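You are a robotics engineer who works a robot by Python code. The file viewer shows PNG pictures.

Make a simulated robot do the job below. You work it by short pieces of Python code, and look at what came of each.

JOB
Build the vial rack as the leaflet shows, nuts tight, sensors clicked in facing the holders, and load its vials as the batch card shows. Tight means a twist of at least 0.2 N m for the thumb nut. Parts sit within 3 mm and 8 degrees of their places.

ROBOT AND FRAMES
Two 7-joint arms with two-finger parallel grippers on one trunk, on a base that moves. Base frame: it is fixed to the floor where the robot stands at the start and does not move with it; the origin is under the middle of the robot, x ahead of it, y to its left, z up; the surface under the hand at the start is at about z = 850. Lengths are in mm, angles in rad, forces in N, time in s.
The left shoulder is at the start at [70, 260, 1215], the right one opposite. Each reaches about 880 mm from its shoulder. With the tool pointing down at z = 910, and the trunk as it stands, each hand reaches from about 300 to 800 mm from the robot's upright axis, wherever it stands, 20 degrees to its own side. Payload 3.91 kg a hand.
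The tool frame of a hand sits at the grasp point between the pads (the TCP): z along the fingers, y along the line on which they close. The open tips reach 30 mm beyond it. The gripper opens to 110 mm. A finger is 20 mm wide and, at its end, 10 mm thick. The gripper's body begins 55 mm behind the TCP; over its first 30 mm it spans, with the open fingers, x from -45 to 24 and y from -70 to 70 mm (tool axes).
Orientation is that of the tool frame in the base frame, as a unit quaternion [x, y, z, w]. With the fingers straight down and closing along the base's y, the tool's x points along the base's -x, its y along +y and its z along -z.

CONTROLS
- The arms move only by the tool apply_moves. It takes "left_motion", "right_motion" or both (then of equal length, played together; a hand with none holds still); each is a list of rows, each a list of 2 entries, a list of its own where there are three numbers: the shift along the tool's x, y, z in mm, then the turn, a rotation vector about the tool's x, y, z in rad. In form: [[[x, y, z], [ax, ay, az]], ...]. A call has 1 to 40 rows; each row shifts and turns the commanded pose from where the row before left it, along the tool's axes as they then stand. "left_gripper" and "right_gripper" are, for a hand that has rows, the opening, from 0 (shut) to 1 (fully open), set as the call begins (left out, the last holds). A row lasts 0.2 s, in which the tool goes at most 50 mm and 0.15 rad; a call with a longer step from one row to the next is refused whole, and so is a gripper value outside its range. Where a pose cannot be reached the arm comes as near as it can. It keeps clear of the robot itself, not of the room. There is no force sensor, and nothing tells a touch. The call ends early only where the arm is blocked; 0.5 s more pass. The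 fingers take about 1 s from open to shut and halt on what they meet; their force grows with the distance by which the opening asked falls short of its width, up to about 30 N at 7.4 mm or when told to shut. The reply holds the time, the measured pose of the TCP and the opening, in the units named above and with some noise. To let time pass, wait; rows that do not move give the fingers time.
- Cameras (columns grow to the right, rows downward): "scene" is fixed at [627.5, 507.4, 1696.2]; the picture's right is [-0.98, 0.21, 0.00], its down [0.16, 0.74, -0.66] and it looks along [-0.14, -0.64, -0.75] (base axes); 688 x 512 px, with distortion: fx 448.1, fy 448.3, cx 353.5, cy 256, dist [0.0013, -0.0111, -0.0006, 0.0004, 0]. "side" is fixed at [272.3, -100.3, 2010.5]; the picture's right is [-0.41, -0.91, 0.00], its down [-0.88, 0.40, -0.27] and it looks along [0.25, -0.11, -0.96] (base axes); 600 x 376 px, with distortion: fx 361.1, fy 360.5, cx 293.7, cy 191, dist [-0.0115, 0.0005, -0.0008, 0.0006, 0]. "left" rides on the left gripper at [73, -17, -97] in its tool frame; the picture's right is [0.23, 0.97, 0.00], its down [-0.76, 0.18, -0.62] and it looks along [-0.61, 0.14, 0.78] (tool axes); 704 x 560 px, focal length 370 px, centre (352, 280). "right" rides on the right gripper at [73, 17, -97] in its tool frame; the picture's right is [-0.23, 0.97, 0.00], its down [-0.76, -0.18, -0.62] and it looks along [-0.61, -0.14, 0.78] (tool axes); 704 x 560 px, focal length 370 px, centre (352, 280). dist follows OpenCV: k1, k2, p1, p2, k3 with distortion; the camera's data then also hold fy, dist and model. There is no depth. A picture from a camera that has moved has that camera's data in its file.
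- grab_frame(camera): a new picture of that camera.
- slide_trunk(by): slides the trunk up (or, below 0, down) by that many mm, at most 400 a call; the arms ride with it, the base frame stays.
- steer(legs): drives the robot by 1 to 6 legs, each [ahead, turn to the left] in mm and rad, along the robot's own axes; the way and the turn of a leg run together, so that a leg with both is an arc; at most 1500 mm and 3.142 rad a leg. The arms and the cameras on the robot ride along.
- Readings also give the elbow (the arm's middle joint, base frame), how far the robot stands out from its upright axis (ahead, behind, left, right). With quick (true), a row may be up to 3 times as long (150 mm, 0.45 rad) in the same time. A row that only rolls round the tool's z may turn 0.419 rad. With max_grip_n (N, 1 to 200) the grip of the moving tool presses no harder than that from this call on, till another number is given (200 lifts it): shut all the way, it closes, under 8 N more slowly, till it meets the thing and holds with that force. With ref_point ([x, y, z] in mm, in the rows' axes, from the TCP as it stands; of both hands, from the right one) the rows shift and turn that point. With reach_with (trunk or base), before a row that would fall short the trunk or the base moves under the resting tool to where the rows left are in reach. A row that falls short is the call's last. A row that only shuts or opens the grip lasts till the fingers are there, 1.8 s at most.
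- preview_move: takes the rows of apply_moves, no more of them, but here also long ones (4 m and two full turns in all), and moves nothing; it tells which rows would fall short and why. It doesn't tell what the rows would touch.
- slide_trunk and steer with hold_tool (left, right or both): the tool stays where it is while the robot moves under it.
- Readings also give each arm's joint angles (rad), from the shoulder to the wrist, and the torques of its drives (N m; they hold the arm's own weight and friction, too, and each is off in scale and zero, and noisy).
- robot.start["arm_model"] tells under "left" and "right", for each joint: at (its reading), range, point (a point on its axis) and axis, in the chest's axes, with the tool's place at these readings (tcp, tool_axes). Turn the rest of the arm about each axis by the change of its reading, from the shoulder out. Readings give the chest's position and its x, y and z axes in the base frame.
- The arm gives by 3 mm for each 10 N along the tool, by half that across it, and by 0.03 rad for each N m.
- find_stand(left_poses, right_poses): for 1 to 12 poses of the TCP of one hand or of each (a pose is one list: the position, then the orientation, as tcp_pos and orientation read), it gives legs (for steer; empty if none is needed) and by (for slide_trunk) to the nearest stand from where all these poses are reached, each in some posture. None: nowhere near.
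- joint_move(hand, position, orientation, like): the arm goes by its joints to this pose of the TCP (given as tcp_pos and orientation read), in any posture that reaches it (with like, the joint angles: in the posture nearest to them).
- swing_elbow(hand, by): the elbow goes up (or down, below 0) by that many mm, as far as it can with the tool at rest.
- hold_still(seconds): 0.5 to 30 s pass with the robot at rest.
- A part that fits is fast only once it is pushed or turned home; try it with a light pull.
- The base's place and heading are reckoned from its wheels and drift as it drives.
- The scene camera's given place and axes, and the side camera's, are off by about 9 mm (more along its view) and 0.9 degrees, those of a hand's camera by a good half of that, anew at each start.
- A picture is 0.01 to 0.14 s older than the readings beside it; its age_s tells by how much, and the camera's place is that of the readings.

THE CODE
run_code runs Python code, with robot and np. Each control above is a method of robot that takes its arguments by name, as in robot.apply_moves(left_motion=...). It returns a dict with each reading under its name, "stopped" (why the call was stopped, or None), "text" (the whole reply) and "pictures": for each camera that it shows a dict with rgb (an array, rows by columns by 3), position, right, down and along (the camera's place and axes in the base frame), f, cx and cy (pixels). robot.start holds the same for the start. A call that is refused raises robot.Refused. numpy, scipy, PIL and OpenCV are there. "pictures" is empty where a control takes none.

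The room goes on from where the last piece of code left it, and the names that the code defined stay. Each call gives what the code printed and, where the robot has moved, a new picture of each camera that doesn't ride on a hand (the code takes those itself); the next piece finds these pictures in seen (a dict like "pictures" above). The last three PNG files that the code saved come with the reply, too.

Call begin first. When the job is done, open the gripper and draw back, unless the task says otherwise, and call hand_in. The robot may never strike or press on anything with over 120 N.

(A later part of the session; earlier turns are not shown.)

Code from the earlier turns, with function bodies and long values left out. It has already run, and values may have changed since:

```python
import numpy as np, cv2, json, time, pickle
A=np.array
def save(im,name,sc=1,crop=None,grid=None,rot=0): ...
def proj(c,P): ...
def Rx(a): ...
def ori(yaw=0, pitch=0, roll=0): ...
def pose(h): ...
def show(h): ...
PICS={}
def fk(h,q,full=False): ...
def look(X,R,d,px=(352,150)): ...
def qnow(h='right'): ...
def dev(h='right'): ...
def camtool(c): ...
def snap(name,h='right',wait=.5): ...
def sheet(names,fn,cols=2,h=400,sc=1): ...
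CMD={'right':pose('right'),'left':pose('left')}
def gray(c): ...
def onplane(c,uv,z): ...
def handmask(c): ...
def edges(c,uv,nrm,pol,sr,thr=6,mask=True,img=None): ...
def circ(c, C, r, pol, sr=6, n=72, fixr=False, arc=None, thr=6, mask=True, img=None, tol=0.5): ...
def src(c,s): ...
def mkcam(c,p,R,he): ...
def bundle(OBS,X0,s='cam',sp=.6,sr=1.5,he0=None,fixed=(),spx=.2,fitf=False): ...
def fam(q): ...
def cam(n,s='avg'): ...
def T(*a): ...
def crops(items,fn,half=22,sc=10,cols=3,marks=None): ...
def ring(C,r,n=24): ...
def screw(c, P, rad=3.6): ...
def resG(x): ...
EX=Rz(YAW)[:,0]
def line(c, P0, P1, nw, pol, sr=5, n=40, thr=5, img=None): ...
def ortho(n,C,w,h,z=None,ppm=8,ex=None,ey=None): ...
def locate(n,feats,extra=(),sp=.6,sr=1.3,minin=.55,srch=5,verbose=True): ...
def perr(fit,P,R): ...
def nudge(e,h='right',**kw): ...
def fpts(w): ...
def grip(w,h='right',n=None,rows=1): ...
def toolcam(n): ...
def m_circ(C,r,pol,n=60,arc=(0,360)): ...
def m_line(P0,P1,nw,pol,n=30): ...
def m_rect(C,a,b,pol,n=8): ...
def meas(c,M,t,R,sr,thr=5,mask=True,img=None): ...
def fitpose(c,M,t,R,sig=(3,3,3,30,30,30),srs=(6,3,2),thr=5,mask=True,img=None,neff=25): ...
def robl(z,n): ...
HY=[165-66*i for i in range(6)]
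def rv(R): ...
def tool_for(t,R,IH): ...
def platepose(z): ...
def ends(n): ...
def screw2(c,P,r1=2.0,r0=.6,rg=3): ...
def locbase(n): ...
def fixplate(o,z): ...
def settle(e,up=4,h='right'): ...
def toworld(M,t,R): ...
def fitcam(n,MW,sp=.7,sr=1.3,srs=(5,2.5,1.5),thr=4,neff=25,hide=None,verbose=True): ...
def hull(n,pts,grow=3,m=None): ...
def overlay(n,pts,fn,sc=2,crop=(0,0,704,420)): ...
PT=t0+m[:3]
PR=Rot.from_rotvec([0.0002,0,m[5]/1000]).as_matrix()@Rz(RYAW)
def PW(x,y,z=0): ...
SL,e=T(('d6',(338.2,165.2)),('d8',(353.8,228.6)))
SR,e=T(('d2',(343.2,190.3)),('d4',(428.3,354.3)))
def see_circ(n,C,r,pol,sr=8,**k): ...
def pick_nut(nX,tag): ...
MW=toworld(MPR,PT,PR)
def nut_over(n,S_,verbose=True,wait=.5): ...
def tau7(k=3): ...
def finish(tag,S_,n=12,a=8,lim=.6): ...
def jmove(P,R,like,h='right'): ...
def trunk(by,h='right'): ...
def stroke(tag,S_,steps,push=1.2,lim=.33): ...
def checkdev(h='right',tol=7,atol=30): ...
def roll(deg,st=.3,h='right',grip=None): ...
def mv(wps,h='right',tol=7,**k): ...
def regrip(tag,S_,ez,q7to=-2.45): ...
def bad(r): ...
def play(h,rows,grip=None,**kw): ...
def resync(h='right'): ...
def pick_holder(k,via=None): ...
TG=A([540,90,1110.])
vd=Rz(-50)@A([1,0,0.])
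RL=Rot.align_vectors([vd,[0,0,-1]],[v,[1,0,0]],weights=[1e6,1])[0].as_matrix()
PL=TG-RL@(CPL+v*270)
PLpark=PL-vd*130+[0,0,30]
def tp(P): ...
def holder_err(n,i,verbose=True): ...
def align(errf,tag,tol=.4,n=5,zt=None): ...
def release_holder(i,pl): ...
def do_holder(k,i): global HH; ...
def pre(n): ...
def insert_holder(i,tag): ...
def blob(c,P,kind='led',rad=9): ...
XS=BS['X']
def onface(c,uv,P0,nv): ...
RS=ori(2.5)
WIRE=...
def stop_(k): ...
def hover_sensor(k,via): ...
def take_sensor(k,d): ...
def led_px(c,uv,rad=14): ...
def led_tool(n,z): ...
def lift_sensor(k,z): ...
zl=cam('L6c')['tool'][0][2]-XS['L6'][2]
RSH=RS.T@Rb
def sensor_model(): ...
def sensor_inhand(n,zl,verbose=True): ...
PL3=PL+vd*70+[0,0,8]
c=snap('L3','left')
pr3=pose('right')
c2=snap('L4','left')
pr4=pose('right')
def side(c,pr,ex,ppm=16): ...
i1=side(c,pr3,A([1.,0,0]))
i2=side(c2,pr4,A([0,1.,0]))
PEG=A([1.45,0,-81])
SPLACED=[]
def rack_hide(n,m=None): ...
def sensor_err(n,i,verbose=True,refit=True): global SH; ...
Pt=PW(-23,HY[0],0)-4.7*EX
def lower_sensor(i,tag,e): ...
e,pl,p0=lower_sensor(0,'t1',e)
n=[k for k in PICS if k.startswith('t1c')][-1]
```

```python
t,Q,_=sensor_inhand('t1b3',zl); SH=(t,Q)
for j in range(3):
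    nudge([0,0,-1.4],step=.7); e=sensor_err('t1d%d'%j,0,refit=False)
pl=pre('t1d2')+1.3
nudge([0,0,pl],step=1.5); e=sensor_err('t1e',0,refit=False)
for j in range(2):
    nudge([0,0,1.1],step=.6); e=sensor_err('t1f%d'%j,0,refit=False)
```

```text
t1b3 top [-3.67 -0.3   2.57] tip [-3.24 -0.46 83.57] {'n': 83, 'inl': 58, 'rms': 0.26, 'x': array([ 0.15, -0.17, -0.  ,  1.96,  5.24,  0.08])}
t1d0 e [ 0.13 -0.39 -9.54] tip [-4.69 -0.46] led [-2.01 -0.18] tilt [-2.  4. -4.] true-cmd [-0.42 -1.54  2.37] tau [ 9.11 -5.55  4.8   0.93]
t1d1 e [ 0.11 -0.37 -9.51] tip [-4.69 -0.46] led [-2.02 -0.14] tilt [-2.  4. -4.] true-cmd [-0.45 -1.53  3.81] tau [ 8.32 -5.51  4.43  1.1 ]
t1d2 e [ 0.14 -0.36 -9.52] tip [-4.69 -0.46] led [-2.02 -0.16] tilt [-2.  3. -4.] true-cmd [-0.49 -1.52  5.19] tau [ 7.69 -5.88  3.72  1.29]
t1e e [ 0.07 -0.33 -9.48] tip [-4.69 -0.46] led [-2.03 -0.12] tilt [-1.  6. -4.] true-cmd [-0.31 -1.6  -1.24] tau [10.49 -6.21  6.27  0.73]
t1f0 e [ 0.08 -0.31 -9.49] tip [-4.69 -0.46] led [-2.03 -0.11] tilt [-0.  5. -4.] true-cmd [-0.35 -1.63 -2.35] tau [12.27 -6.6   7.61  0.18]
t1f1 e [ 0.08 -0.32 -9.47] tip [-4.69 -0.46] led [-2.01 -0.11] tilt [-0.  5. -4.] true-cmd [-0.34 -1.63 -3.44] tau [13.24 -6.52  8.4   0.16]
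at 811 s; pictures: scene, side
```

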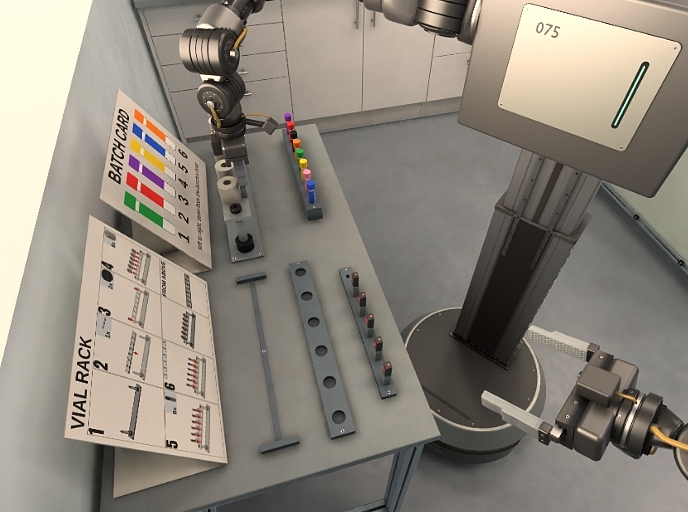

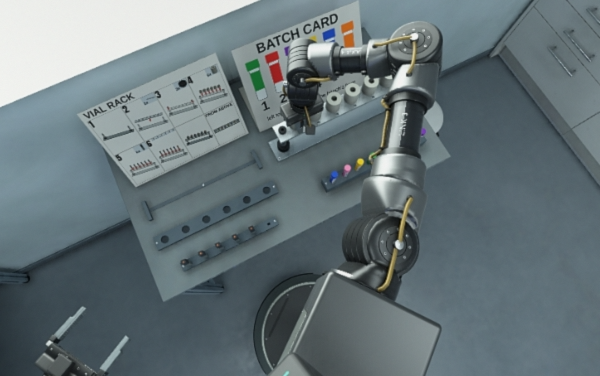

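```python
def release_sensor(i,dz):
    nudge([0,0,dz]); grip(28); snap('t%dz'%(i+1)); SPLACED.append(i)
    p,R=CMD['right']; mv([(p+[0,0,15],R),(p+[-8,0,38],R)],step=12)
def take_sensor(k,d):
    global zl,SH
    nudge([d[0],d[1],-36],step=12)
    for j in range(3):
        n=k+'b'; snap(n); p,R=cam(n)['tool']; z=p[2]-XS[k][2]; t=led_tool(n,z); print('led in tool',t,dev())
        if abs(t[1])<.6 and abs(t[0]+2.2)<.8: break
        nudge(np.r_[(R@A([t[0]+2.2,t[1],0]))[:2]*.85,0])
    w=grip(0); n=k+'c'; snap(n); zl=(z+cam(n)['tool'][0][2]-XS[k][2])/2; t=led_tool(n,zl); print('w',w,t,dev())
    assert 13<w<15
    nudge([0,0,12],step=3); nudge([0,0,18],step=9); n=k+'d'; snap(n); t2=led_tool(n,zl); assert np.linalg.norm(t2-t)<.6,(t,t2)
    t,Q,_=sensor_inhand(n,zl); SH=(t,Q)
def seat_sensor(i,tag):
    f=lambda n:sensor_err(n,i,refit=False)
    e=f(tag+'a'); nudge([-e[0]*.85,-e[1],3.5-e[2]],step=3)
    e=align(f,tag+'b',tol=.55,zt=2,n=5); p0=np.mean([pre(k) for k in PICS if k.startswith(tag+'b')])
    for j in range(12):
        c_=-e[:2]*.6*(np.hypot(*e[:2])>.75)*(e[2]>-3)
        nudge([c_[0],c_[1],-1.5 if e[2]>-2.5 else -2.5],step=.75); n='%sc%d'%(tag,j); e=f(n)
        if pre(n)-p0>1.5: break
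    if e[2]>-8: raise RuntimeError('peg not in')
    nudge([0,0,-(5.8-(pre(n)-p0))],step=.8); e1=f(tag+'d')
    nudge([0,0,pre(tag+'d')-p0+2.3],step=1.2); e2=f(tag+'f'); pull=p0-pre(tag+'f')
    print('SEAT',i+1,'depth',e1[2].round(2),'after pull',e2[2].round(2),'pull mm',round(pull,2),'led moved',np.linalg.norm(led_tool(tag+'f',zl)-led_tool(tag+'a',zl)).round(2))
    if e2[2]-e1[2]>.4 or pull<1.4: raise RuntimeError('not latched')
    return pull
def do_sensor(k,i):
    p,R=CMD['right']
    d=hover_sensor(k,[([p[0]-50,p[1],1090],RS),([640,-300,1075],ori(60)),([590,-170,1050],ori(180)),([530,(XS[k][1]-170)/2,1020],ori(290))])
    take_sensor(k,d)
    Pt=PW(-23,HY[i],0)-4.7*EX; p,R=CMD['right']
    mv([([p[0],p[1],1040],RS),([540,(p[1]-170)/2,1060],ori(290)),([590,-170,1070],ori(180)),([630,-300,1080],ori(60)),([Pt[0]-60,Pt[1],1080],RS),([Pt[0]-25,Pt[1],1078],RS)],check=True); show('right')
    mv([([Pt[0]-6,Pt[1]+1,1069],RS)],step=8)
    pull=seat_sensor(i,'t%d'%(i+1)); release_sensor(i,-pull)
release_sensor(0,-2.2)
do_sensor('L5',1); sheet(['t1z','t2z'],'r1.png')
```

```text
L5 hover off [-0.2  0.6] [ 0.43 -1.09 -3.4  -1.91 -4.04 -3.64] [ 1.47  0.56 -2.17  2.17 -1.06 -0.42 -2.54]
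led in tool [-2.03 -0.46 -1.67] [ 0.33 -0.79 -2.7  -1.91 -4.04 -3.64]
w 14.1 [-1.84  0.07 -1.66] [ 0.53 -0.69 -2.7  -1.91 -4.04 -3.64]
L5d top [-3.13 -0.13 -0.81] tip [-3.18 -0.46 80.19] {'n': 95, 'inl': 74, 'rms': 0.25, 'x': array([ 0.59, -0.15,  0.05,  4.07, -0.53, -0.05])}
right t 842.4 [ 681.4 -396.4 1075.7] yaw/pitch/roll [2.41 0.23 0.11] w 14.1 q [ 1.85  1.64 -2.04  1.89 -1.39 -0.08  2.46]
t2a e [-5.47 -0.46  8.68] tip [-4.63 -0.46] led [-1.75 -0.05] tilt [-3. -3. -5.] true-cmd [ 0.42 -1.11 -1.88] tau [ 8.43 -6.09  7.11  0.58]
t2b0 e [-0.63  0.4   3.86] tip [-4.63 -0.46] led [-1.74 -0.04] tilt [-3. -3. -5.] true-cmd [ 0.62 -0.71 -1.52] tau [ 8.87 -4.88  7.05  0.78]
t2b1 e [-0.55 -0.56  2.12] tip [-4.63 -0.46] led [-1.73 -0.03] tilt [-3. -3. -5.] true-cmd [ 0.07 -1.31 -1.4 ] tau [ 8.69 -4.98  7.07  0.76]
t2b2 e [-0.16  0.32  1.75] tip [-4.63 -0.46] led [-1.74 -0.04] tilt [-3. -4. -5.] true-cmd [-0.06 -0.91 -1.65] tau [ 8.66 -5.01  7.15  0.89]
t2c0 e [0.18 0.2  0.27] tip [-4.63 -0.46] led [-1.75 -0.03] tilt [-2. -3. -5.] true-cmd [ 0.35 -1.06 -1.62] tau [ 8.75 -5.3   6.95  0.7 ]
t2c1 e [ 0.47  0.07 -1.11] tip [-4.63 -0.46] led [-1.76 -0.03] tilt [-3. -2. -5.] true-cmd [ 0.67 -1.14 -1.5 ] tau [ 8.98 -5.08  7.08  0.82]
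t2c2 e [ 0.26 -0.12 -2.41] tip [-4.63 -0.46] led [-1.77 -0.03] tilt [-4. -1. -5.] true-cmd [ 0.58 -1.28 -1.3 ] tau [ 8.86 -5.52  7.36  0.71]
t2c3 e [ 0.24 -0.09 -4.68] tip [-4.63 -0.46] led [-1.79 -0.02] tilt [-4. -1. -5.] true-cmd [ 0.52 -1.26 -2.07] tau [ 9.12 -4.88  7.26  0.72]
t2c4 e [ 0.25 -0.2  -6.34] tip [-4.63 -0.46] led [-1.74  0.  ] tilt [-6. -1. -5.] true-cmd [ 0.59 -1.21 -1.23] tau [ 8.76 -4.61  7.51  0.52]
t2c5 e [-0.12 -0.5  -8.84] tip [-4.63 -0.46] led [-1.73 -0.02] tilt [-5. -3. -5.] true-cmd [ 0.07 -1.55 -1.23] tau [ 9.39 -5.54  7.14  1.08]
t2c6 e [-0.11 -0.5  -8.84] tip [-4.63 -0.46] led [-1.76 -0.03] tilt [-5. -3. -5.] true-cmd [ 0.03 -1.54  1.26] tau [ 8.2  -5.28  5.81  1.51]
t2d e [-0.12 -0.5  -8.84] tip [-4.63 -0.46] led [-1.76 -0.02] tilt [-6. -3. -5.] true-cmd [ 0.02 -1.5   4.28] tau [ 7.17 -6.5   5.02  1.66]
t2f e [-0.16 -0.44 -8.76] tip [-4.63 -0.46] led [-1.74  0.  ] tilt [-4. -1. -5.] true-cmd [ 0.14 -1.59 -3.74] tau [10.93 -5.85  9.01  0.42]
SEAT 2 depth -8.84 after pull -8.76 pull mm 2.22 led moved 0.06
at 864 s; pictures: scene, side, r1.png
```

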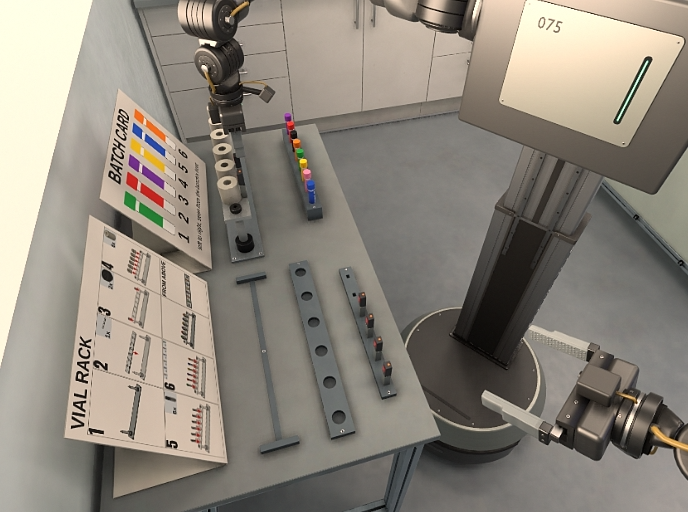

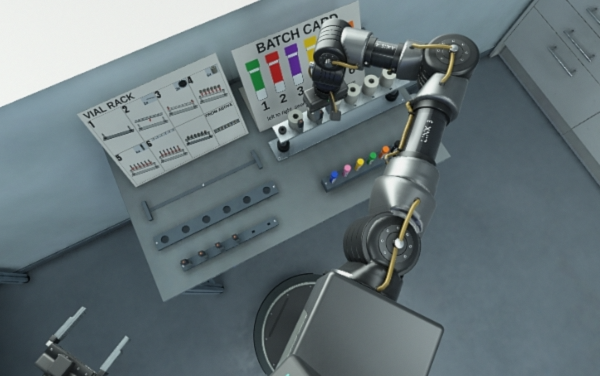

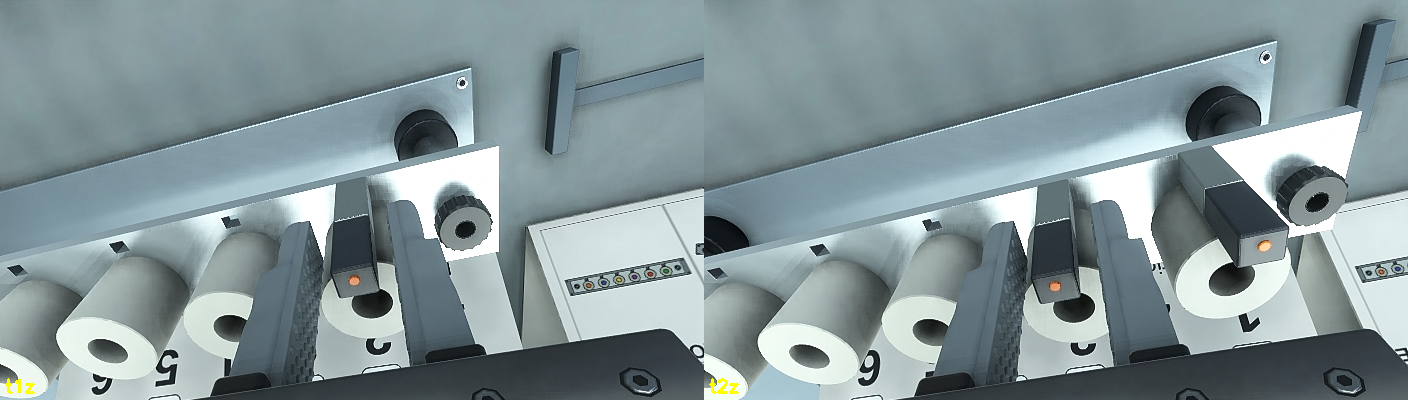

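```python
def take_sensor(k,d):
    global zl,SH
    nudge([d[0],d[1],d[2]+1.8],step=12)
    for j in range(3):
        n=k+'b'; snap(n); p,R=cam(n)['tool']; z=p[2]-XS[k][2]; t=led_tool(n,z); print('led in tool',t,dev())
        if abs(t[1])<.6 and abs(t[0]+2.2)<.8: break
        nudge(np.r_[(R@A([t[0]+2.2,t[1],0]))[:2]*.85,0])
    w=grip(0); n=k+'c'; snap(n); zl=(z+cam(n)['tool'][0][2]-XS[k][2])/2; t=led_tool(n,zl); print('w',w,t,dev())
    assert 13<w<15
    nudge([0,0,12],step=3); nudge([0,0,18],step=9); n=k+'d'; snap(n); t2=led_tool(n,zl); assert np.linalg.norm(t2-t)<.6,(t,t2)
    t,Q,_=sensor_inhand(n,zl); SH=(t,Q)
do_sensor('L4',2); do_sensor('L3',3); sheet(['t3z','t4z'],'r1.png')
```

```text
L4 hover off [-1.26  0.01] [-0.78  0.5  -1.7   0.04 -2.    2.36] [ 1.43  0.45 -2.07  2.02 -1.11 -0.35 -2.56]
led in tool [-2.11  0.14  1.69] [ 0.99 -0.92 -2.18  0.04 -2.    2.36]
w 14.0 [-1.99 -0.03  1.61] [ 1.19 -0.72 -2.28  0.04 -2.    2.36]
L4d top [-3.7  -0.29  2.39] tip [-3.3  -0.3  83.39] {'n': 66, 'inl': 58, 'rms': 0.22, 'x': array([ 0.13, -0.25, -0.03,  0.05,  4.92, -0.12])}
right t 892.4 [ 682.3 -463.3 1077.8] yaw/pitch/roll [ 2.41 -0.    0.  ] w 14.0 q [ 1.44  1.74 -1.7   1.78 -1.32 -0.03  2.25]
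t3a e [-5.22  0.13  6.32] tip [-4.75 -0.3 ] led [-1.9  -0.15] tilt [-1.  5. -5.] true-cmd [ 0.69 -0.5  -1.04] tau [6.52 2.39 6.99 0.41]
t3b0 e [-0.85  0.61  3.23] tip [-4.75 -0.3 ] led [-1.92 -0.15] tilt [-1.  5. -5.] true-cmd [ 0.65  0.08 -1.31] tau [6.78 3.47 7.09 0.38]
t3b1 e [-0.07 -0.64  2.02] tip [-4.75 -0.3 ] led [-1.94 -0.15] tilt [-1.  6. -5.] true-cmd [ 0.72 -0.59 -1.29] tau [6.78 3.27 7.02 0.51]
t3b2 e [ 0.07 -0.7   1.92] tip [-4.75 -0.3 ] led [-1.91 -0.15] tilt [-1.  6. -5.] true-cmd [ 0.8  -1.23 -1.37] tau [6.64 3.04 6.96 0.39]
t3b3 e [0.62 0.13 2.48] tip [-4.75 -0.3 ] led [-1.92 -0.14] tilt [-1.  5. -5.] true-cmd [ 1.36 -1.05 -0.89] tau [6.55 2.86 6.96 0.51]
t3b4 e [-0.2   0.44  2.26] tip [-4.75 -0.3 ] led [-1.95 -0.1 ] tilt [-1.  5. -6.] true-cmd [ 1.11 -0.6  -0.63] tau [6.41 3.15 7.02 0.28]
t3c0 e [-0.82  0.39  0.2 ] tip [-4.75 -0.3 ] led [-1.94 -0.1 ] tilt [-1.  5. -5.] true-cmd [ 0.48 -0.68 -1.2 ] tau [6.99 3.25 6.94 0.49]
t3c1 e [ 0.13 -0.07 -1.76] tip [-4.75 -0.3 ] led [-1.94 -0.06] tilt [-2.  5. -5.] true-cmd [ 0.96 -0.83 -1.65] tau [6.89 3.37 7.11 0.37]
t3c2 e [ 0.43 -0.22 -3.24] tip [-4.75 -0.3 ] led [-1.94 -0.12] tilt [-2.  7. -5.] true-cmd [ 1.37 -0.98 -1.62] tau [6.73 3.24 7.05 0.44]
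t3c3 e [ 0.26  0.01 -5.26] tip [-4.75 -0.3 ] led [-1.94 -0.15] tilt [-1.  6. -5.] true-cmd [ 1.17 -0.83 -1.15] tau [6.93 3.23 7.12 0.31]
t3c4 e [ 0.13 -0.09 -7.04] tip [-4.75 -0.3 ] led [-1.92 -0.13] tilt [-0.  5. -5.] true-cmd [ 0.99 -0.95 -0.43] tau [6.23 3.22 6.93 0.28]
t3c5 e [-0.04 -0.29 -8.89] tip [-4.75 -0.3 ] led [-1.92 -0.16] tilt [-0.  5. -5.] true-cmd [ 0.74 -1.17  0.22] tau [6.71 2.76 7.03 0.08]
t3c6 e [ 0.02 -0.32 -8.97] tip [-4.75 -0.3 ] led [-1.93 -0.12] tilt [-1.  2. -5.] true-cmd [ 0.57 -1.11  2.62] tau [5.37 2.52 5.2  0.97]
t3d e [ 0.02 -0.27 -8.98] tip [-4.75 -0.3 ] led [-1.9  -0.18] tilt [-2.  2. -6.] true-cmd [ 0.58 -1.02  4.69] tau [4.42 1.69 4.14 0.99]
t3f e [ 0.14 -0.32 -5.84] tip [-4.75 -0.3 ] led [-1.92 -0.19] tilt [ 1.  4. -5.] true-cmd [ 0.89 -1.28 -0.24] tau [6.47 3.54 6.85 0.56]
SEAT 3 depth -8.98 after pull -5.84 pull mm -0.86 led moved 0.05
Traceback (most recent call last):
  File "code94", line 13, in <module>
    do_sensor('L4',2); do_sensor('L3',3); sheet(['t3z','t4z'],'r1.png')
    ~~~~~~~~~^^^^^^^^
  File "code93", line 37, in do_sensor
    pull=seat_sensor(i,'t%d'%(i+1)); release_sensor(i,-pull)
  File "code93", line 28, in seat_sensor
    if e2[2]-e1[2]>.4 or pull<1.4: raise RuntimeError('not latched')
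                                   ^^^^^^^^^^^^^^^^^^^^^^^^^^^^^^^^^
RuntimeError: not latched
at 912 s; pictures: scene, side
```

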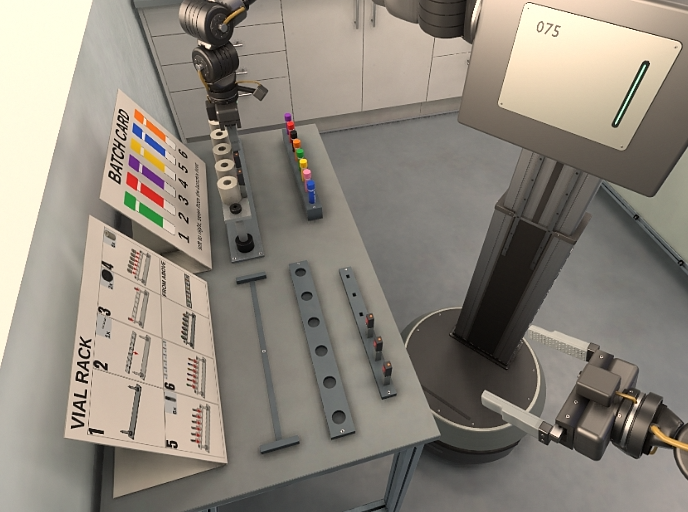

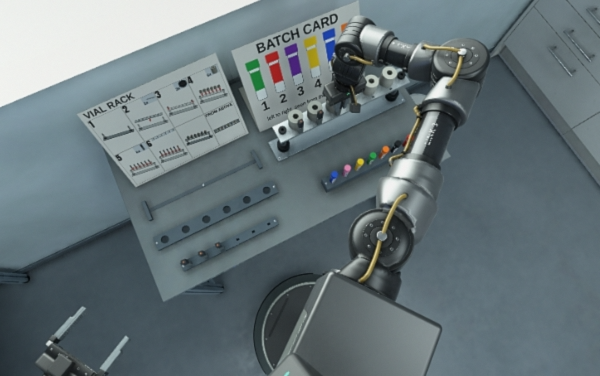

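```python
def click(i,tag,p0,pushes=(7.5,9,11)):
    f=lambda n:sensor_err(n,i,refit=False); l0=led_tool([k for k in PICS if k.startswith(tag+'b')][0],zl)
    for j,P_ in enumerate(pushes):
        for k in range(3):
            n='%sp%d_%d'%(tag,j,k); e1=f(n); d=P_-(pre(n)-p0)
            if d<.6: break
            nudge([0,0,-(d+(max(e1[2]+9,0) if k==0 and e1[2]>-8.3 else 0))],step=.8)
        n='%sq%d'%(tag,j); e1=f(n); pu=pre(n)-p0
        nudge([0,0,pu+2.6],step=1.2); n='%sr%d'%(tag,j); e2=f(n); pull=p0-pre(n)
        print('SEAT',i+1,'push',round(pu,1),'depth',e1[2].round(2),'after pull',e2[2].round(2),'pull mm',round(pull,2),'led moved',np.linalg.norm(led_tool(n,zl)-l0).round(2))
        if e2[2]-e1[2]<.4 and pull>1.5: return pull
    raise RuntimeError('not latched')
p0=np.mean([pre(k) for k in PICS if k.startswith('t3b')]); print(p0)
pull=click(2,'t3',p0,(7.5,))
```

```text
-1.1003553443586953
t3p0_0 e [ 0.08 -0.33 -5.91] tip [-4.75 -0.3 ] led [-1.95 -0.15] tilt [ 1.  4. -5.] true-cmd [ 0.84 -1.28 -0.32] tau [6.36 3.66 6.96 0.31]
t3p0_1 e [-0.12  0.06 -8.86] tip [-4.75 -0.3 ] led [-1.91 -0.16] tilt [-6. -3. -8.] true-cmd [ 0.07 -0.31  6.5 ] tau [2.87 1.37 2.75 1.41]
t3q0 e [ 0.    0.06 -9.17] tip [-4.75 -0.3 ] led [-1.89 -0.14] tilt [-5. -3. -8.] true-cmd [ 0.18 -0.39  6.2 ] tau [3.11 1.31 2.86 1.52]
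t3r0 e [ 0.   -0.29 -7.02] tip [-4.75 -0.3 ] led [-1.94 -0.18] tilt [-1.  5. -5.] true-cmd [ 0.78 -1.12 -1.52] tau [6.27 3.52 7.05 0.37]
SEAT 3 push 7.3 depth -9.17 after pull -7.02 pull mm 0.41 led moved 0.03
Traceback (most recent call last):
  File "code95", line 15, in <module>
    pull=click(2,'t3',p0,(7.5,))
  File "code95", line 13, in click
    raise RuntimeError('not latched')
RuntimeError: not latched
at 919 s; pictures: scene, side
```

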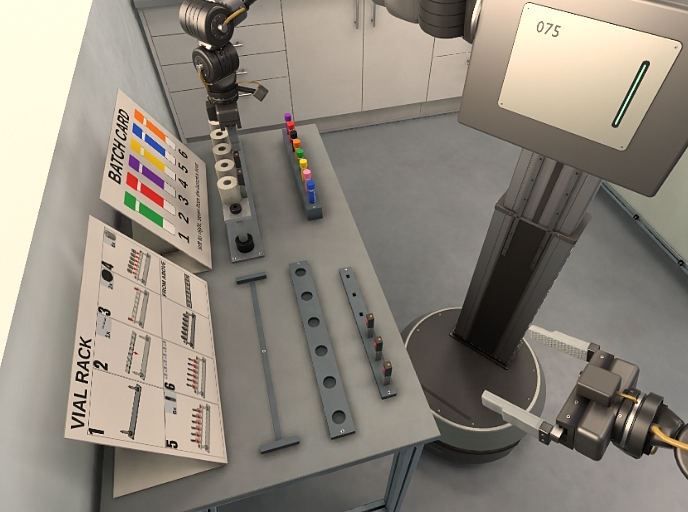

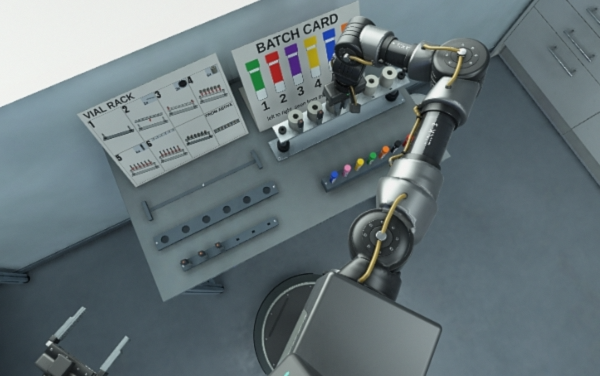

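```python
def wrench(n,refs):
    c=PICS[n]; dt=c['tau']-np.mean([PICS[r]['tau'] for r in refs],0); P,T_,pts,axs=fk('right',c['q'],True); C=c['chest'][1]
    J=np.c_[np.cross(axs,P-pts)/1000,axs]; w=1/A([.3,.4,.12,.12,.08,.06,.04])
    x=np.linalg.lstsq(np.vstack([J*w[:,None],np.c_[np.zeros((3,3)),np.eye(3)/.3]]),np.r_[-dt*w,0,0,0],rcond=None)[0]
    return np.r_[C@x[:3],C@x[3:]]
for n,refs in [('t1d2',['t1c2','t1c3','t1c4','t1c5']),('t1f1',['t1c2','t1c3','t1c4','t1c5']),('t2d',['t2c1','t2c2','t2c3']),('t2f',['t2c1','t2c2','t2c3']),('t3d',['t3c1','t3c2','t3c3']),('t3q0',['t3c1','t3c2','t3c3']),('t3r0',['t3c1','t3c2','t3c3'])]:
    print(n,wrench(n,refs),PICS[n]['fit'][0][2].round(2))
crops([(n,(352,235)) for n in('t1d2','t2d','t3q0')],'r1.png',half=70,sc=4)
```

```text
t1d2 [ 0.84 -3.05 15.91 -0.12 -0.02  0.02] 1052.32
t1f1 [-0.45  1.06 -5.57 -0.03  0.26  0.05] 1052.38
t2d [-2.22 -6.12 16.44 -0.19 -0.18  0.04] 1049.6
t2f [-2.08 -0.14 -4.88 -0.15 -0.15 -0.01] 1049.68
t3d [ 0.47 -1.5  12.46 -0.17 -0.09  0.01] 1052.65
t3q0 [ 1.89 -2.31 17.43 -0.28  0.08  0.01] 1052.44
t3r0 [ 0.36  0.29  0.01 -0.03  0.04 -0.  ] 1054.62
at 919 s; pictures: r1.png
```

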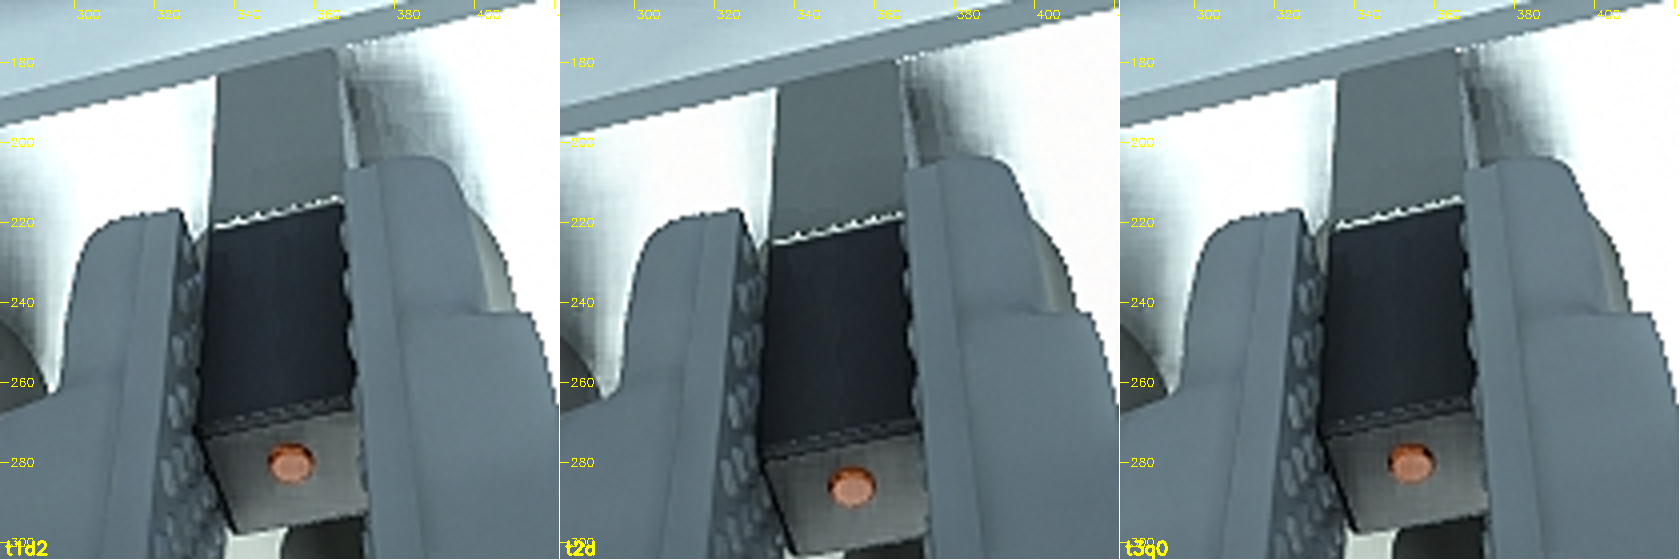

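```python
def click(i,tag,p0,pushes=(10,13),j0=0):
    f=lambda n:sensor_err(n,i,refit=False); l0=led_tool([k for k in PICS if k.startswith(tag+'b')][0],zl); refs=[k for k in PICS if k.startswith(tag+'b')]+[tag+'c0']
    for j,P_ in enumerate(pushes,j0):
        for k in range(3):
            n='%sp%d_%d'%(tag,j,k); e1=f(n); d=P_-(pre(n)-p0)
            if d<.8: break
            nudge([0,0,-(d+(max(e1[2]+9,0) if k==0 and e1[2]>-8.3 else 0))],step=.8,tol=16)
        pu=pre(n)-p0; F=wrench(n,refs)[2]
        nudge([0,0,pu+2.8],step=1.5); n='%sr%d'%(tag,j); e2=f(n); pull=p0-pre(n)
        print('SEAT',i+1,'push',round(pu,1),'mm',round(F,1),'N depth',e1[2].round(2),'after pull',e2[2].round(2),'pull',round(pull,2),'mm',wrench(n,refs)[2].round(1),'N led moved',np.linalg.norm(led_tool(n,zl)-l0).round(2))
        if e2[2]-e1[2]<.5 and pull>1.5: return pull
    raise RuntimeError('not latched')
pull=click(2,'t3',p0,(10.5,),1)
```

```text
t3p1_0 e [-0.04 -0.23 -7.04] tip [-4.75 -0.3 ] led [-1.93 -0.19] tilt [-1.  5. -5.] true-cmd [ 0.73 -1.06 -1.54] tau [6.28 3.6  6.88 0.34]
t3p1_1 e [ 0.23  0.09 -9.41] tip [-4.75 -0.3 ] led [-1.91 -0.18] tilt [-6. -8. -9.] true-cmd [-0.06 -0.25  8.92] tau [1.48 0.23 0.68 1.92]
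t3r1 e [ 0.18 -0.05 -7.17] tip [-4.75 -0.3 ] led [-1.94 -0.17] tilt [-0.  5. -5.] true-cmd [ 0.98 -0.91 -1.6 ] tau [6.39 3.88 6.96 0.47]
SEAT 3 push 10.0 mm 26.0 N depth -9.41 after pull -7.17 pull 0.5 mm 0.1 N led moved 0.03
Traceback (most recent call last):
  File "code97", line 14, in <module>
    pull=click(2,'t3',p0,(10.5,),1)
  File "code97", line 13, in click
    raise RuntimeError('not latched')
RuntimeError: not latched
at 926 s; pictures: scene, side
```

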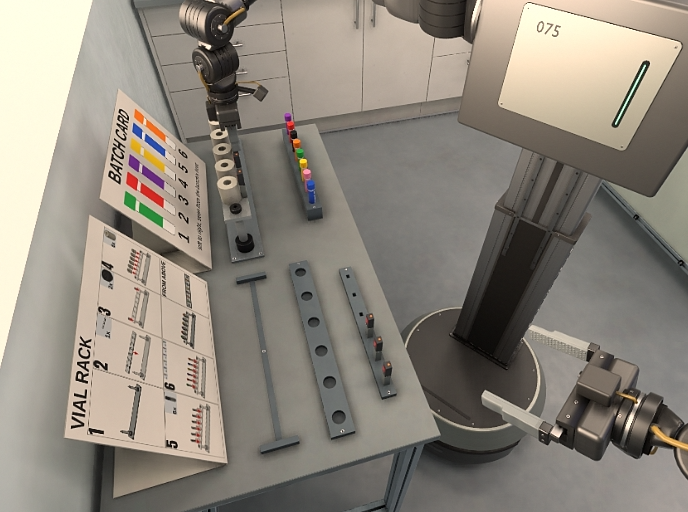

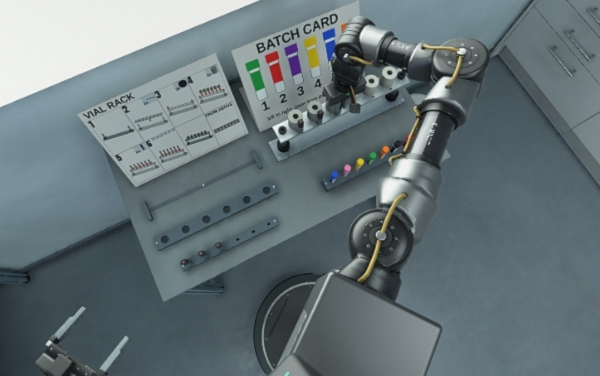

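```python
f=lambda n:sensor_err(n,2,refit=False); refs=[k for k in PICS if k.startswith('t3b')]+['t3c0']
nudge([0,0,-8],step=.8,tol=18); e=f('t3u0'); print(wrench('t3u0',refs))
for j in range(1,5):
    n='t3u%d'%(j-1); tl=rv(PICS[n]['fit'][1]@SH[1]@PR.T)
    # lean the top back over the foot
    d=np.clip(A([-(tl[1]-3)*.083,(tl[0]+1)*.083])*1.0,-.8,.8)
    nudge([d[0],d[1],-2.2],step=.8,tol=20); n='t3u%d'%j; e=f(n); print('   preload',round(pre(n)-p0,1),wrench(n,refs))
    if np.linalg.norm(led_tool(n,zl)[:2]-[-1.92,-.15])>.5: print('slip'); break
pu=pre(n)-p0
nudge([0,0,pu+2.8],step=1.5); e2=f('t3v'); print(p0-pre('t3v'),wrench('t3v',refs))
```

```text
t3u0 e [ 0.1   0.08 -9.35] tip [-4.75 -0.3 ] led [-1.92 -0.12] tilt [-4. -2. -7.] true-cmd [ 0.37 -0.47  4.19] tau [3.86 1.81 3.45 1.2 ]
[ 1.3  -1.35 14.89 -0.31  0.19  0.01]
t3u1 e [ 0.1   0.05 -9.37] tip [-4.75 -0.3 ] led [-1.92 -0.17] tilt [-4. -1. -7.] true-cmd [ 0.01 -0.25  6.37] tau [3.32 1.16 2.84 1.18]
   preload 7.5 [ 0.32 -1.78 18.94 -0.27  0.25  0.  ]
t3u2 e [ 0.18 -0.   -9.5 ] tip [-4.75 -0.3 ] led [-1.91 -0.15] tilt [-3. -3. -7.] true-cmd [-0.43 -0.14  8.43] tau [2.07 1.61 1.41 1.07]
   preload 9.5 [ 1.16 -0.63 23.29 -0.36  0.38  0.01]
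t3u3 e [ 0.23  0.02 -9.53] tip [-4.75 -0.3 ] led [-1.94 -0.19] tilt [-3. -2. -7.] true-cmd [-0.84  0.03 10.61] tau [1.65 0.96 0.85 0.76]
   preload 11.7 [-0.59 -0.43 26.88 -0.29  0.27  0.01]
t3u4 e [ 0.32 -0.01 -9.62] tip [-4.75 -0.3 ] led [-1.92 -0.14] tilt [-4. -4. -8.] true-cmd [-1.37  0.25 12.71] tau [ 0.63  0.31 -0.3   1.04]
   preload 13.8 [-0.35 -0.91 31.68 -0.35  0.28 -0.03]
t3v e [ 0.25 -0.35 -6.68] tip [-4.75 -0.3 ] led [-1.95 -0.15] tilt [ 2. 11. -5.] true-cmd [-0.17 -0.62 -0.88] tau [ 7.41  4.29  7.53 -0.49]
-0.21657003780646855 [-2.06  1.99 -0.35 -0.08  0.3   0.05]
at 937 s; pictures: scene, side
```

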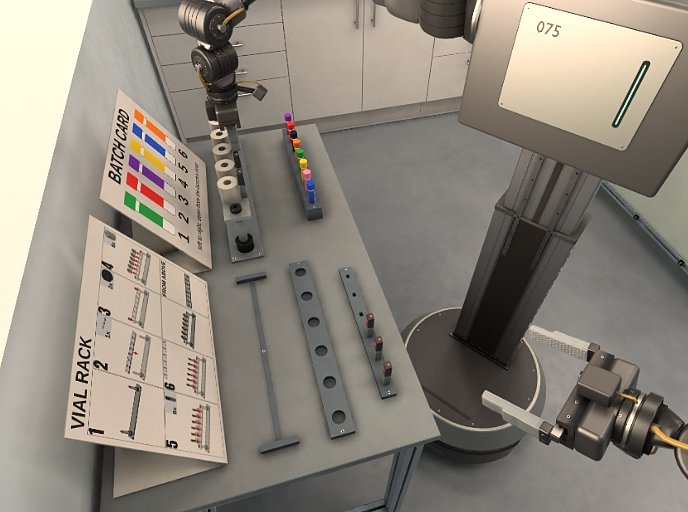

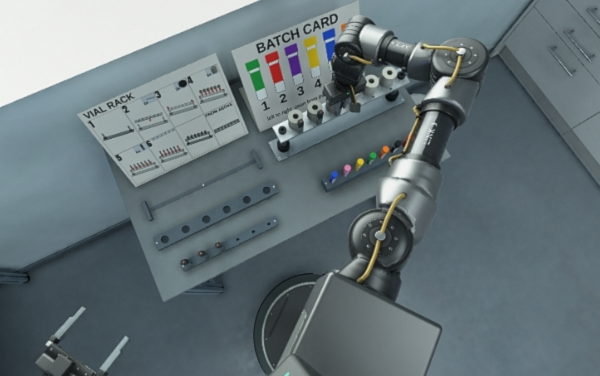

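```python
nudge([-1.0,.5,0]); e=f('t3w')
nudge([0,0,-9],step=.8,tol=18); e=f('t3w0'); print(wrench('t3w0',refs))
nudge([0,0,pre('t3w0')-p0-2],step=.7); e=f('t3w1'); print(wrench('t3w1',refs))
for j in range(2,7):
    nudge([0,0,1]); n='t3w%d'%j; e2=f(n); print('   preload',round(pre(n)-p0,2),wrench(n,refs))
    if e2[2]-e[2]>.7: break
```

```text
t3w e [ 0.33 -0.47 -6.84] tip [-4.75 -0.3 ] led [-1.98 -0.14] tilt [-0.  7. -5.] true-cmd [ 0.58 -1.03 -1.07] tau [6.8  4.68 7.28 0.03]
t3w0 e [ 0.4  -0.35 -9.31] tip [-4.75 -0.3 ] led [-1.92 -0.13] tilt [-5. -5. -8.] true-cmd [-0.29 -0.47  5.41] tau [3.02 1.62 2.18 1.35]
[ 1.86 -1.17 19.79 -0.51  0.29  0.  ]
t3w1 e [ 0.43 -0.32 -9.45] tip [-4.75 -0.3 ] led [-1.95 -0.19] tilt [-2.  1. -6.] true-cmd [ 0.19 -0.69  0.8 ] tau [5.23 3.32 5.42 0.64]
[ 0.98  0.33  6.59 -0.36  0.26 -0.  ]
t3w2 e [ 0.42 -0.24 -9.4 ] tip [-4.75 -0.3 ] led [-1.96 -0.19] tilt [-2.  2. -6.] true-cmd [ 0.29 -0.64 -0.15] tau [5.53 3.47 5.83 0.44]
   preload 0.95 [ 0.57  0.63  4.79 -0.29  0.18  0.02]
t3w3 e [ 0.47 -0.29 -9.5 ] tip [-4.75 -0.3 ] led [-1.95 -0.13] tilt [-2.  2. -6.] true-cmd [ 0.34 -0.69 -1.25] tau [5.68 3.84 5.89 0.63]
   preload -0.15 [ 1.54  0.48  4.22 -0.3   0.4   0.03]
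t3w4 e [ 0.15 -0.02 -8.86] tip [-4.75 -0.3 ] led [-1.95 -0.12] tilt [-0.  5. -5.] true-cmd [ 0.29 -0.61 -1.6 ] tau [6.94 4.34 6.89 0.22]
   preload -0.49 [ 0.65  1.48 -0.42 -0.32  0.18 -0.02]
t3w5 e [ 0.18 -0.02 -8.87] tip [-4.75 -0.3 ] led [-1.94 -0.13] tilt [ 0.  6. -5.] true-cmd [ 0.33 -0.61 -2.6 ] tau [6.62 4.36 6.92 0.25]
   preload -1.5 [ 0.71  1.26  0.1  -0.3   0.3   0.02]
t3w6 e [ 0.27 -0.45 -7.95] tip [-4.75 -0.3 ] led [-1.95 -0.17] tilt [-0.  6. -5.] true-cmd [ 0.48 -1.02 -2.68] tau [6.86 3.98 7.04 0.22]
   preload -1.58 [ 0.22  1.   -0.44 -0.18  0.15  0.01]
at 948 s; pictures: scene, side
```

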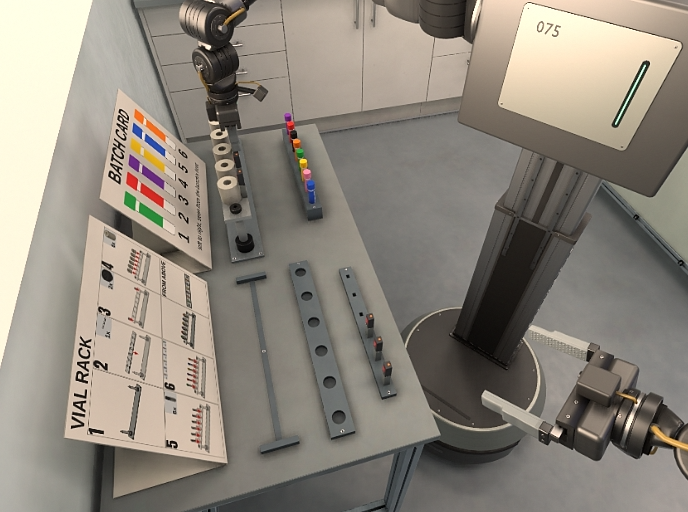

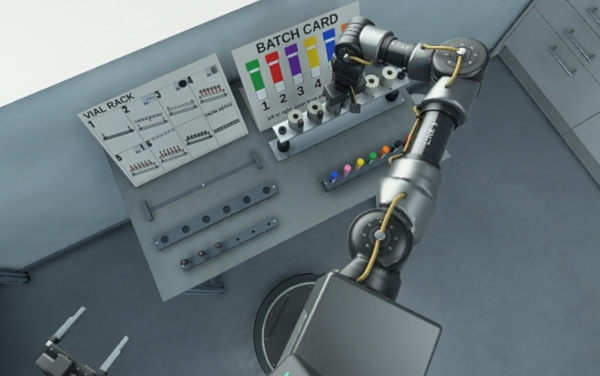

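```python
nudge([0,0,-3.2],step=1); e=f('t3x')
grip(30); snap('t3y'); p,R=CMD['right']; mv([(p+[0,0,15],R),(p+[-5,0,42],R)],step=12)
P3=PW(-24.5,HY[2],0)
views=[(P3+[0,0,125],ori(50)),(P3+[-5,-10,122],ori(92.5)),(P3+[-10,60,122],ori(92.5)),(P3+[-10,40,122],ori(2.5))]
for i,(P,R) in enumerate(views):
    mv([(P,R)],check=True); snap('u%d'%i); print(qnow())
mv([(look(PW(-28,HY[2]+25,15),ori(10,35,0),190),ori(10,35,0))],check=True) if False else None
sheet(['u%d'%i for i in range(4)],'r1.png')
crops([('t3y',(352,235)),('u0',P3+[0,0,40]),('u1',P3+[0,0,40])],'r2.png',half=70,sc=4)
```

```text
t3x e [ 0.25 -0.38 -9.03] tip [-4.75 -0.3 ] led [-1.96 -0.15] tilt [-1.  5. -5.] true-cmd [ 0.34 -0.86 -0.57] tau [6.2  4.33 6.27 0.45]
[ 1.32  1.69 -1.49  1.67 -1.4   0.02  1.37]
[ 1.25  1.72 -1.45  1.68 -1.36  0.02  0.61]
[ 1.25  1.62 -1.41  1.82 -1.42 -0.02  0.84]
[ 1.19  1.66 -1.36  1.79 -1.4  -0.01  2.35]
at 961 s; pictures: scene, side, r1.png, r2.png
```

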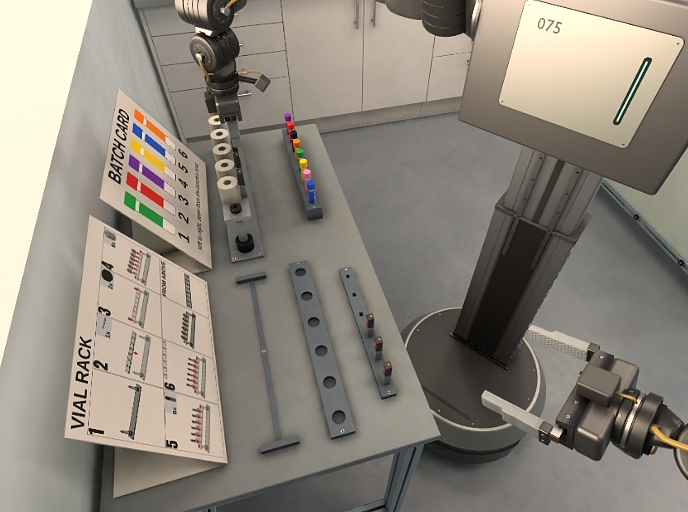

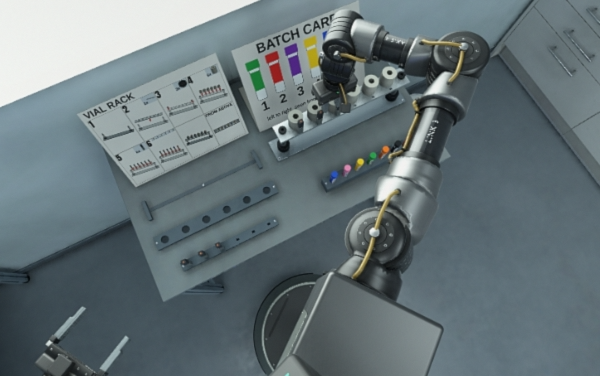

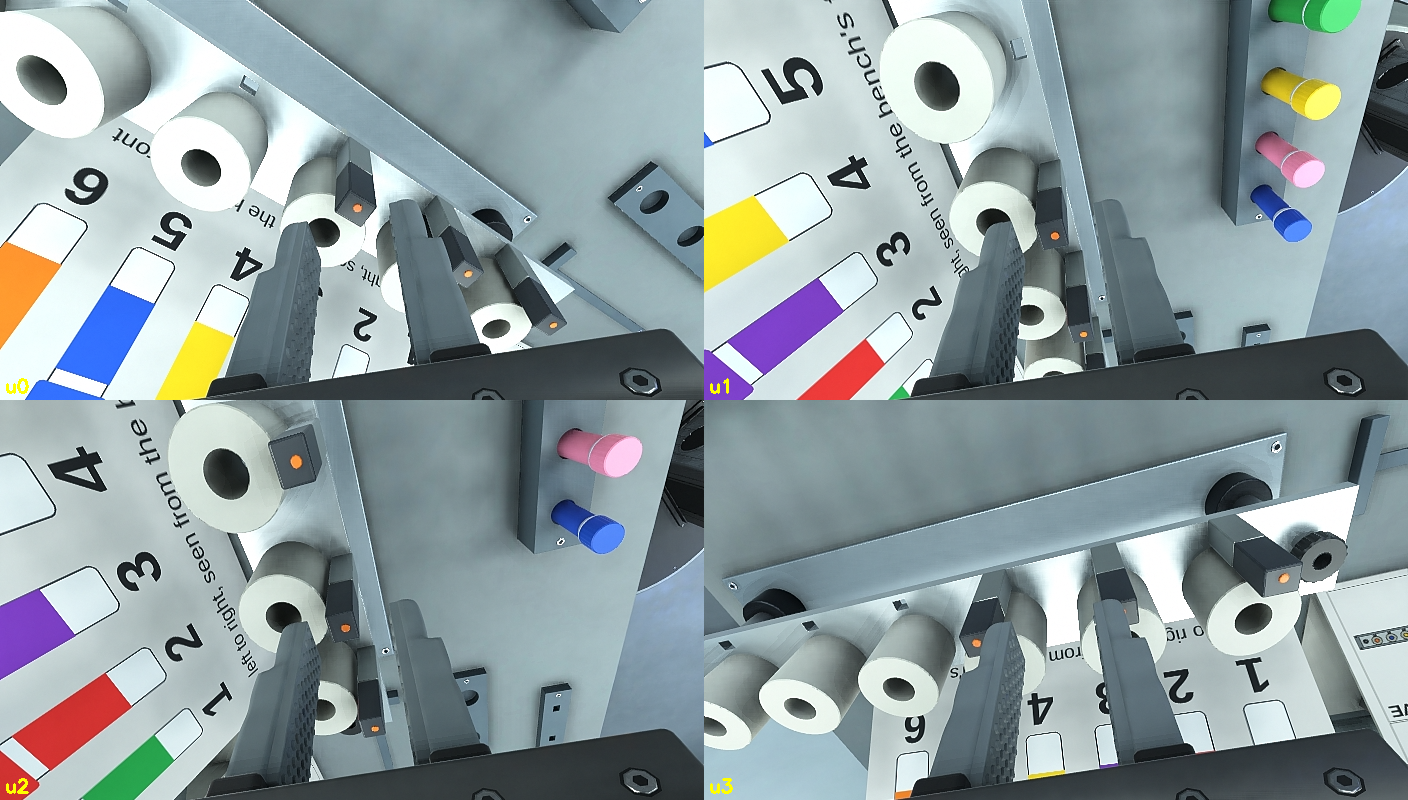

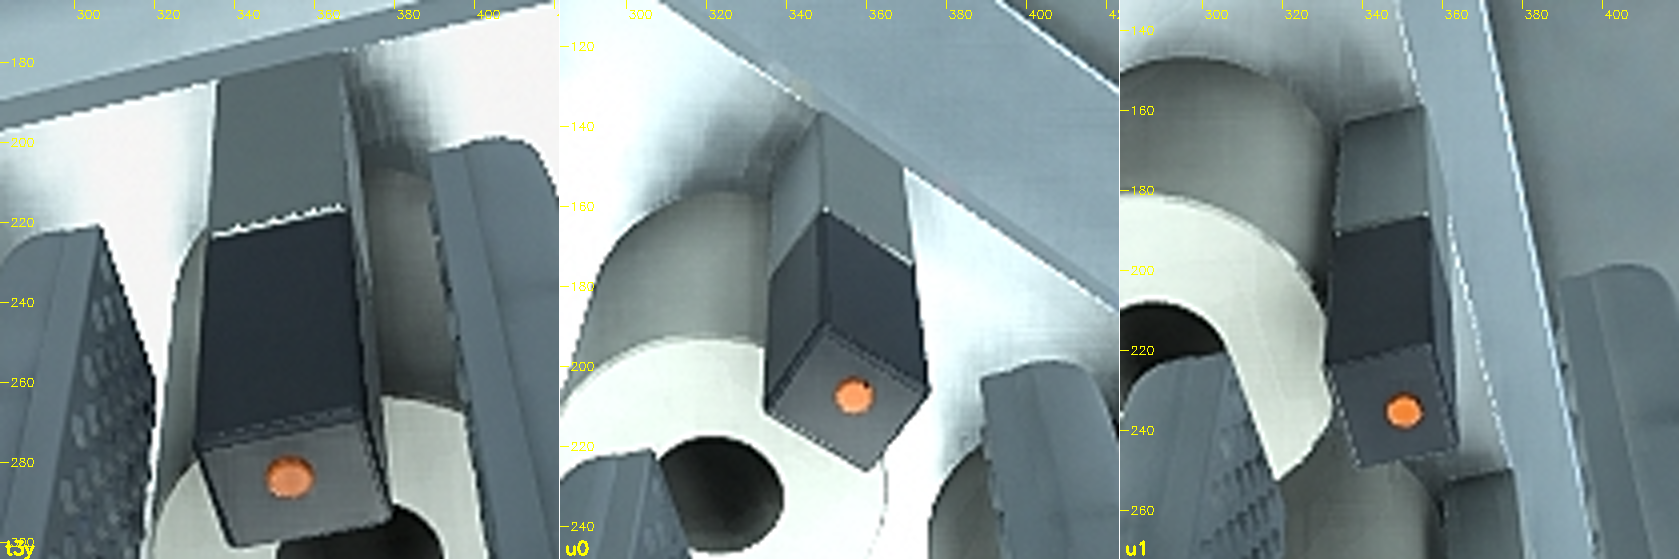

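```python
SPLACED=[0,1,2]
XR={'l%d'%j:PW(-26.3,HY[j],72.8) for j in range(3)}; XR.update({'o%d'%j:PW(7,HY[j],49.7) for j in range(6)})
def rack_obs(names,XR):
    out=[]
    for n in names:
        fitcam(n,MW,hide=rack_hide(n)); c=cam(n)
        for k,P in XR.items():
            uv=proj(c,P)
            if (P-c['position'])@c['along']<40 or not(16<uv[0]<688 and 16<uv[1]<400): continue
            if k[0]=='l':
                x,y=int(uv[0]),int(uv[1]); pix=c['rgb'][y-2:y+3,x-2:x+3].astype(float)
                if (pix[...,0]-pix[...,2]).max()>50: out.append((n,k,led_px(c,uv,10)))
            else:
                o=circ(c,P,9.05,1,4,thr=6)
                if o and o[2]>.7 and abs(o[1]-9.05)<.4: out.append((n,k,o[4]))
    return out
def tri_all(OR):
    res={}
    for k in sorted({o[1] for o in OR}):
        ob=[(n,uv) for n,kk,uv in OR if kk==k]
        if len(ob)>1: P,e=T(*ob); res[k]=P; print(k,len(ob),(P-PT)@PR-[0,HY[int(k[1])],0],e)
    return res
OR=rack_obs(['t3y','u0','u1','u2','u3'],XR); res=tri_all(OR)
```

```text
fitcam t3y 181 180 0.18 [-0.14  0.27 -0.73  0.79  0.06 -0.5 ]
  fitcam u0 134 132 0.18 [ 0.09 -0.33 -0.15  0.4   0.23 -2.79]
  fitcam u1 64 58 0.25 [-0.29  0.32 -0.92  0.26  0.32 -1.34]
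  fitcam u2 37 37 0.26 [ 0.32  0.02 -0.94  0.16  0.14 -1.45]
  fitcam u3 219 217 0.17 [-0.6  -0.27 -0.12  0.05  0.38 -1.27]
l0 3 [-25.71   0.34  72.21] [0.35 0.37 0.04]
l1 4 [-25.59   0.36  72.  ] [0.24 0.27 0.3  0.13]
l2 5 [-25.5   -0.22  72.41] [0.13 0.12 0.23 0.21 0.11]
o2 2 [ 6.56  0.08 49.25] [0.09 0.09]
o3 3 [ 7.61  0.22 49.03] [0.08 0.09 0.01]
o4 3 [ 7.42  0.07 49.32] [0.03 0.07 0.05]
at 961 s; pictures: none, as the robot has not moved
```

```python
SPLACED=[0,1]
def rack_pose(n,i=None):
    snap(n); hide=rack_hide(n)
    if i is not None: hide=hull(n,A([PW(-24+x,HY[i]+y,z) for x in(-7,7) for y in(-8,8) for z in(0,74)]),m=hide)
    return fitcam(n,MW,hide=hide,verbose=False)
def regrip_sensor(i,tag,led):
    global zl,SH
    P=led+1.0*EX+[0,0,11.5]
    mv([(P+[0,0,32],RS)],check=True,grip=30/110); p,R=rack_pose(tag+'a',i); nudge(P-p,step=10)
    for j in range(3):
        p,R=rack_pose(tag+'b%d'%j,i); d=P-p; print('off',d)
        if abs(d[1])<.5 and abs(d[0])<.9 and abs(d[2])<1: break
        nudge(d*.85)
    zl=p[2]-led[2]; pb=pre(tag+'b%d'%j); w=grip(0); snap(tag+'c0'); t=led_tool(tag+'c0',zl); print(w,t)
    SH=(A([t[0]-1.8,t[1],zl+.8]),RSH); return pb
def led_tool(n,z):
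    tc=toolcam(n); return onplane(tc,led_px(tc,proj(tc,A([-.6,0,z])),18),z)[0]
p0=regrip_sensor(2,'v3',res['l2'])
pull=click(2,'v3',p0,(7,))
```

```text
off [ 0.82 -0.23 -0.52]
13.9 [ 0.48 -0.15 12.02]
v3p0_0 e [ 0.45 -0.5  -9.71] tip [-2.77 -0.15] led [ 0.49 -0.15] tilt [-3.  3. -8.] true-cmd [ 0.3  -1.42 -2.99] tau [ 6.98  9.43  6.94 -0.02]
v3p0_1 e [ 0.37 -0.34 -9.44] tip [-2.77 -0.15] led [ 0.48 -0.13] tilt [-4. -0. -8.] true-cmd [-0.05 -1.22  4.59] tau [3.28 5.71 2.75 1.28]
v3r0 e [ 0.57 -0.5  -6.41] tip [-2.77 -0.15] led [ 0.47 -0.17] tilt [-3.  1. -8.] true-cmd [ 0.24 -1.45 -2.45] tau [6.4  9.37 6.83 0.44]
SEAT 3 push 7.3 mm 16.8 N depth -9.44 after pull -6.41 pull -0.23 mm 1.2 N led moved 0.21
Traceback (most recent call last):
  File "code102", line 20, in <module>
    pull=click(2,'v3',p0,(7,))
  File "code97", line 13, in click
    raise RuntimeError('not latched')
RuntimeError: not latched
at 971 s; pictures: scene, side
```

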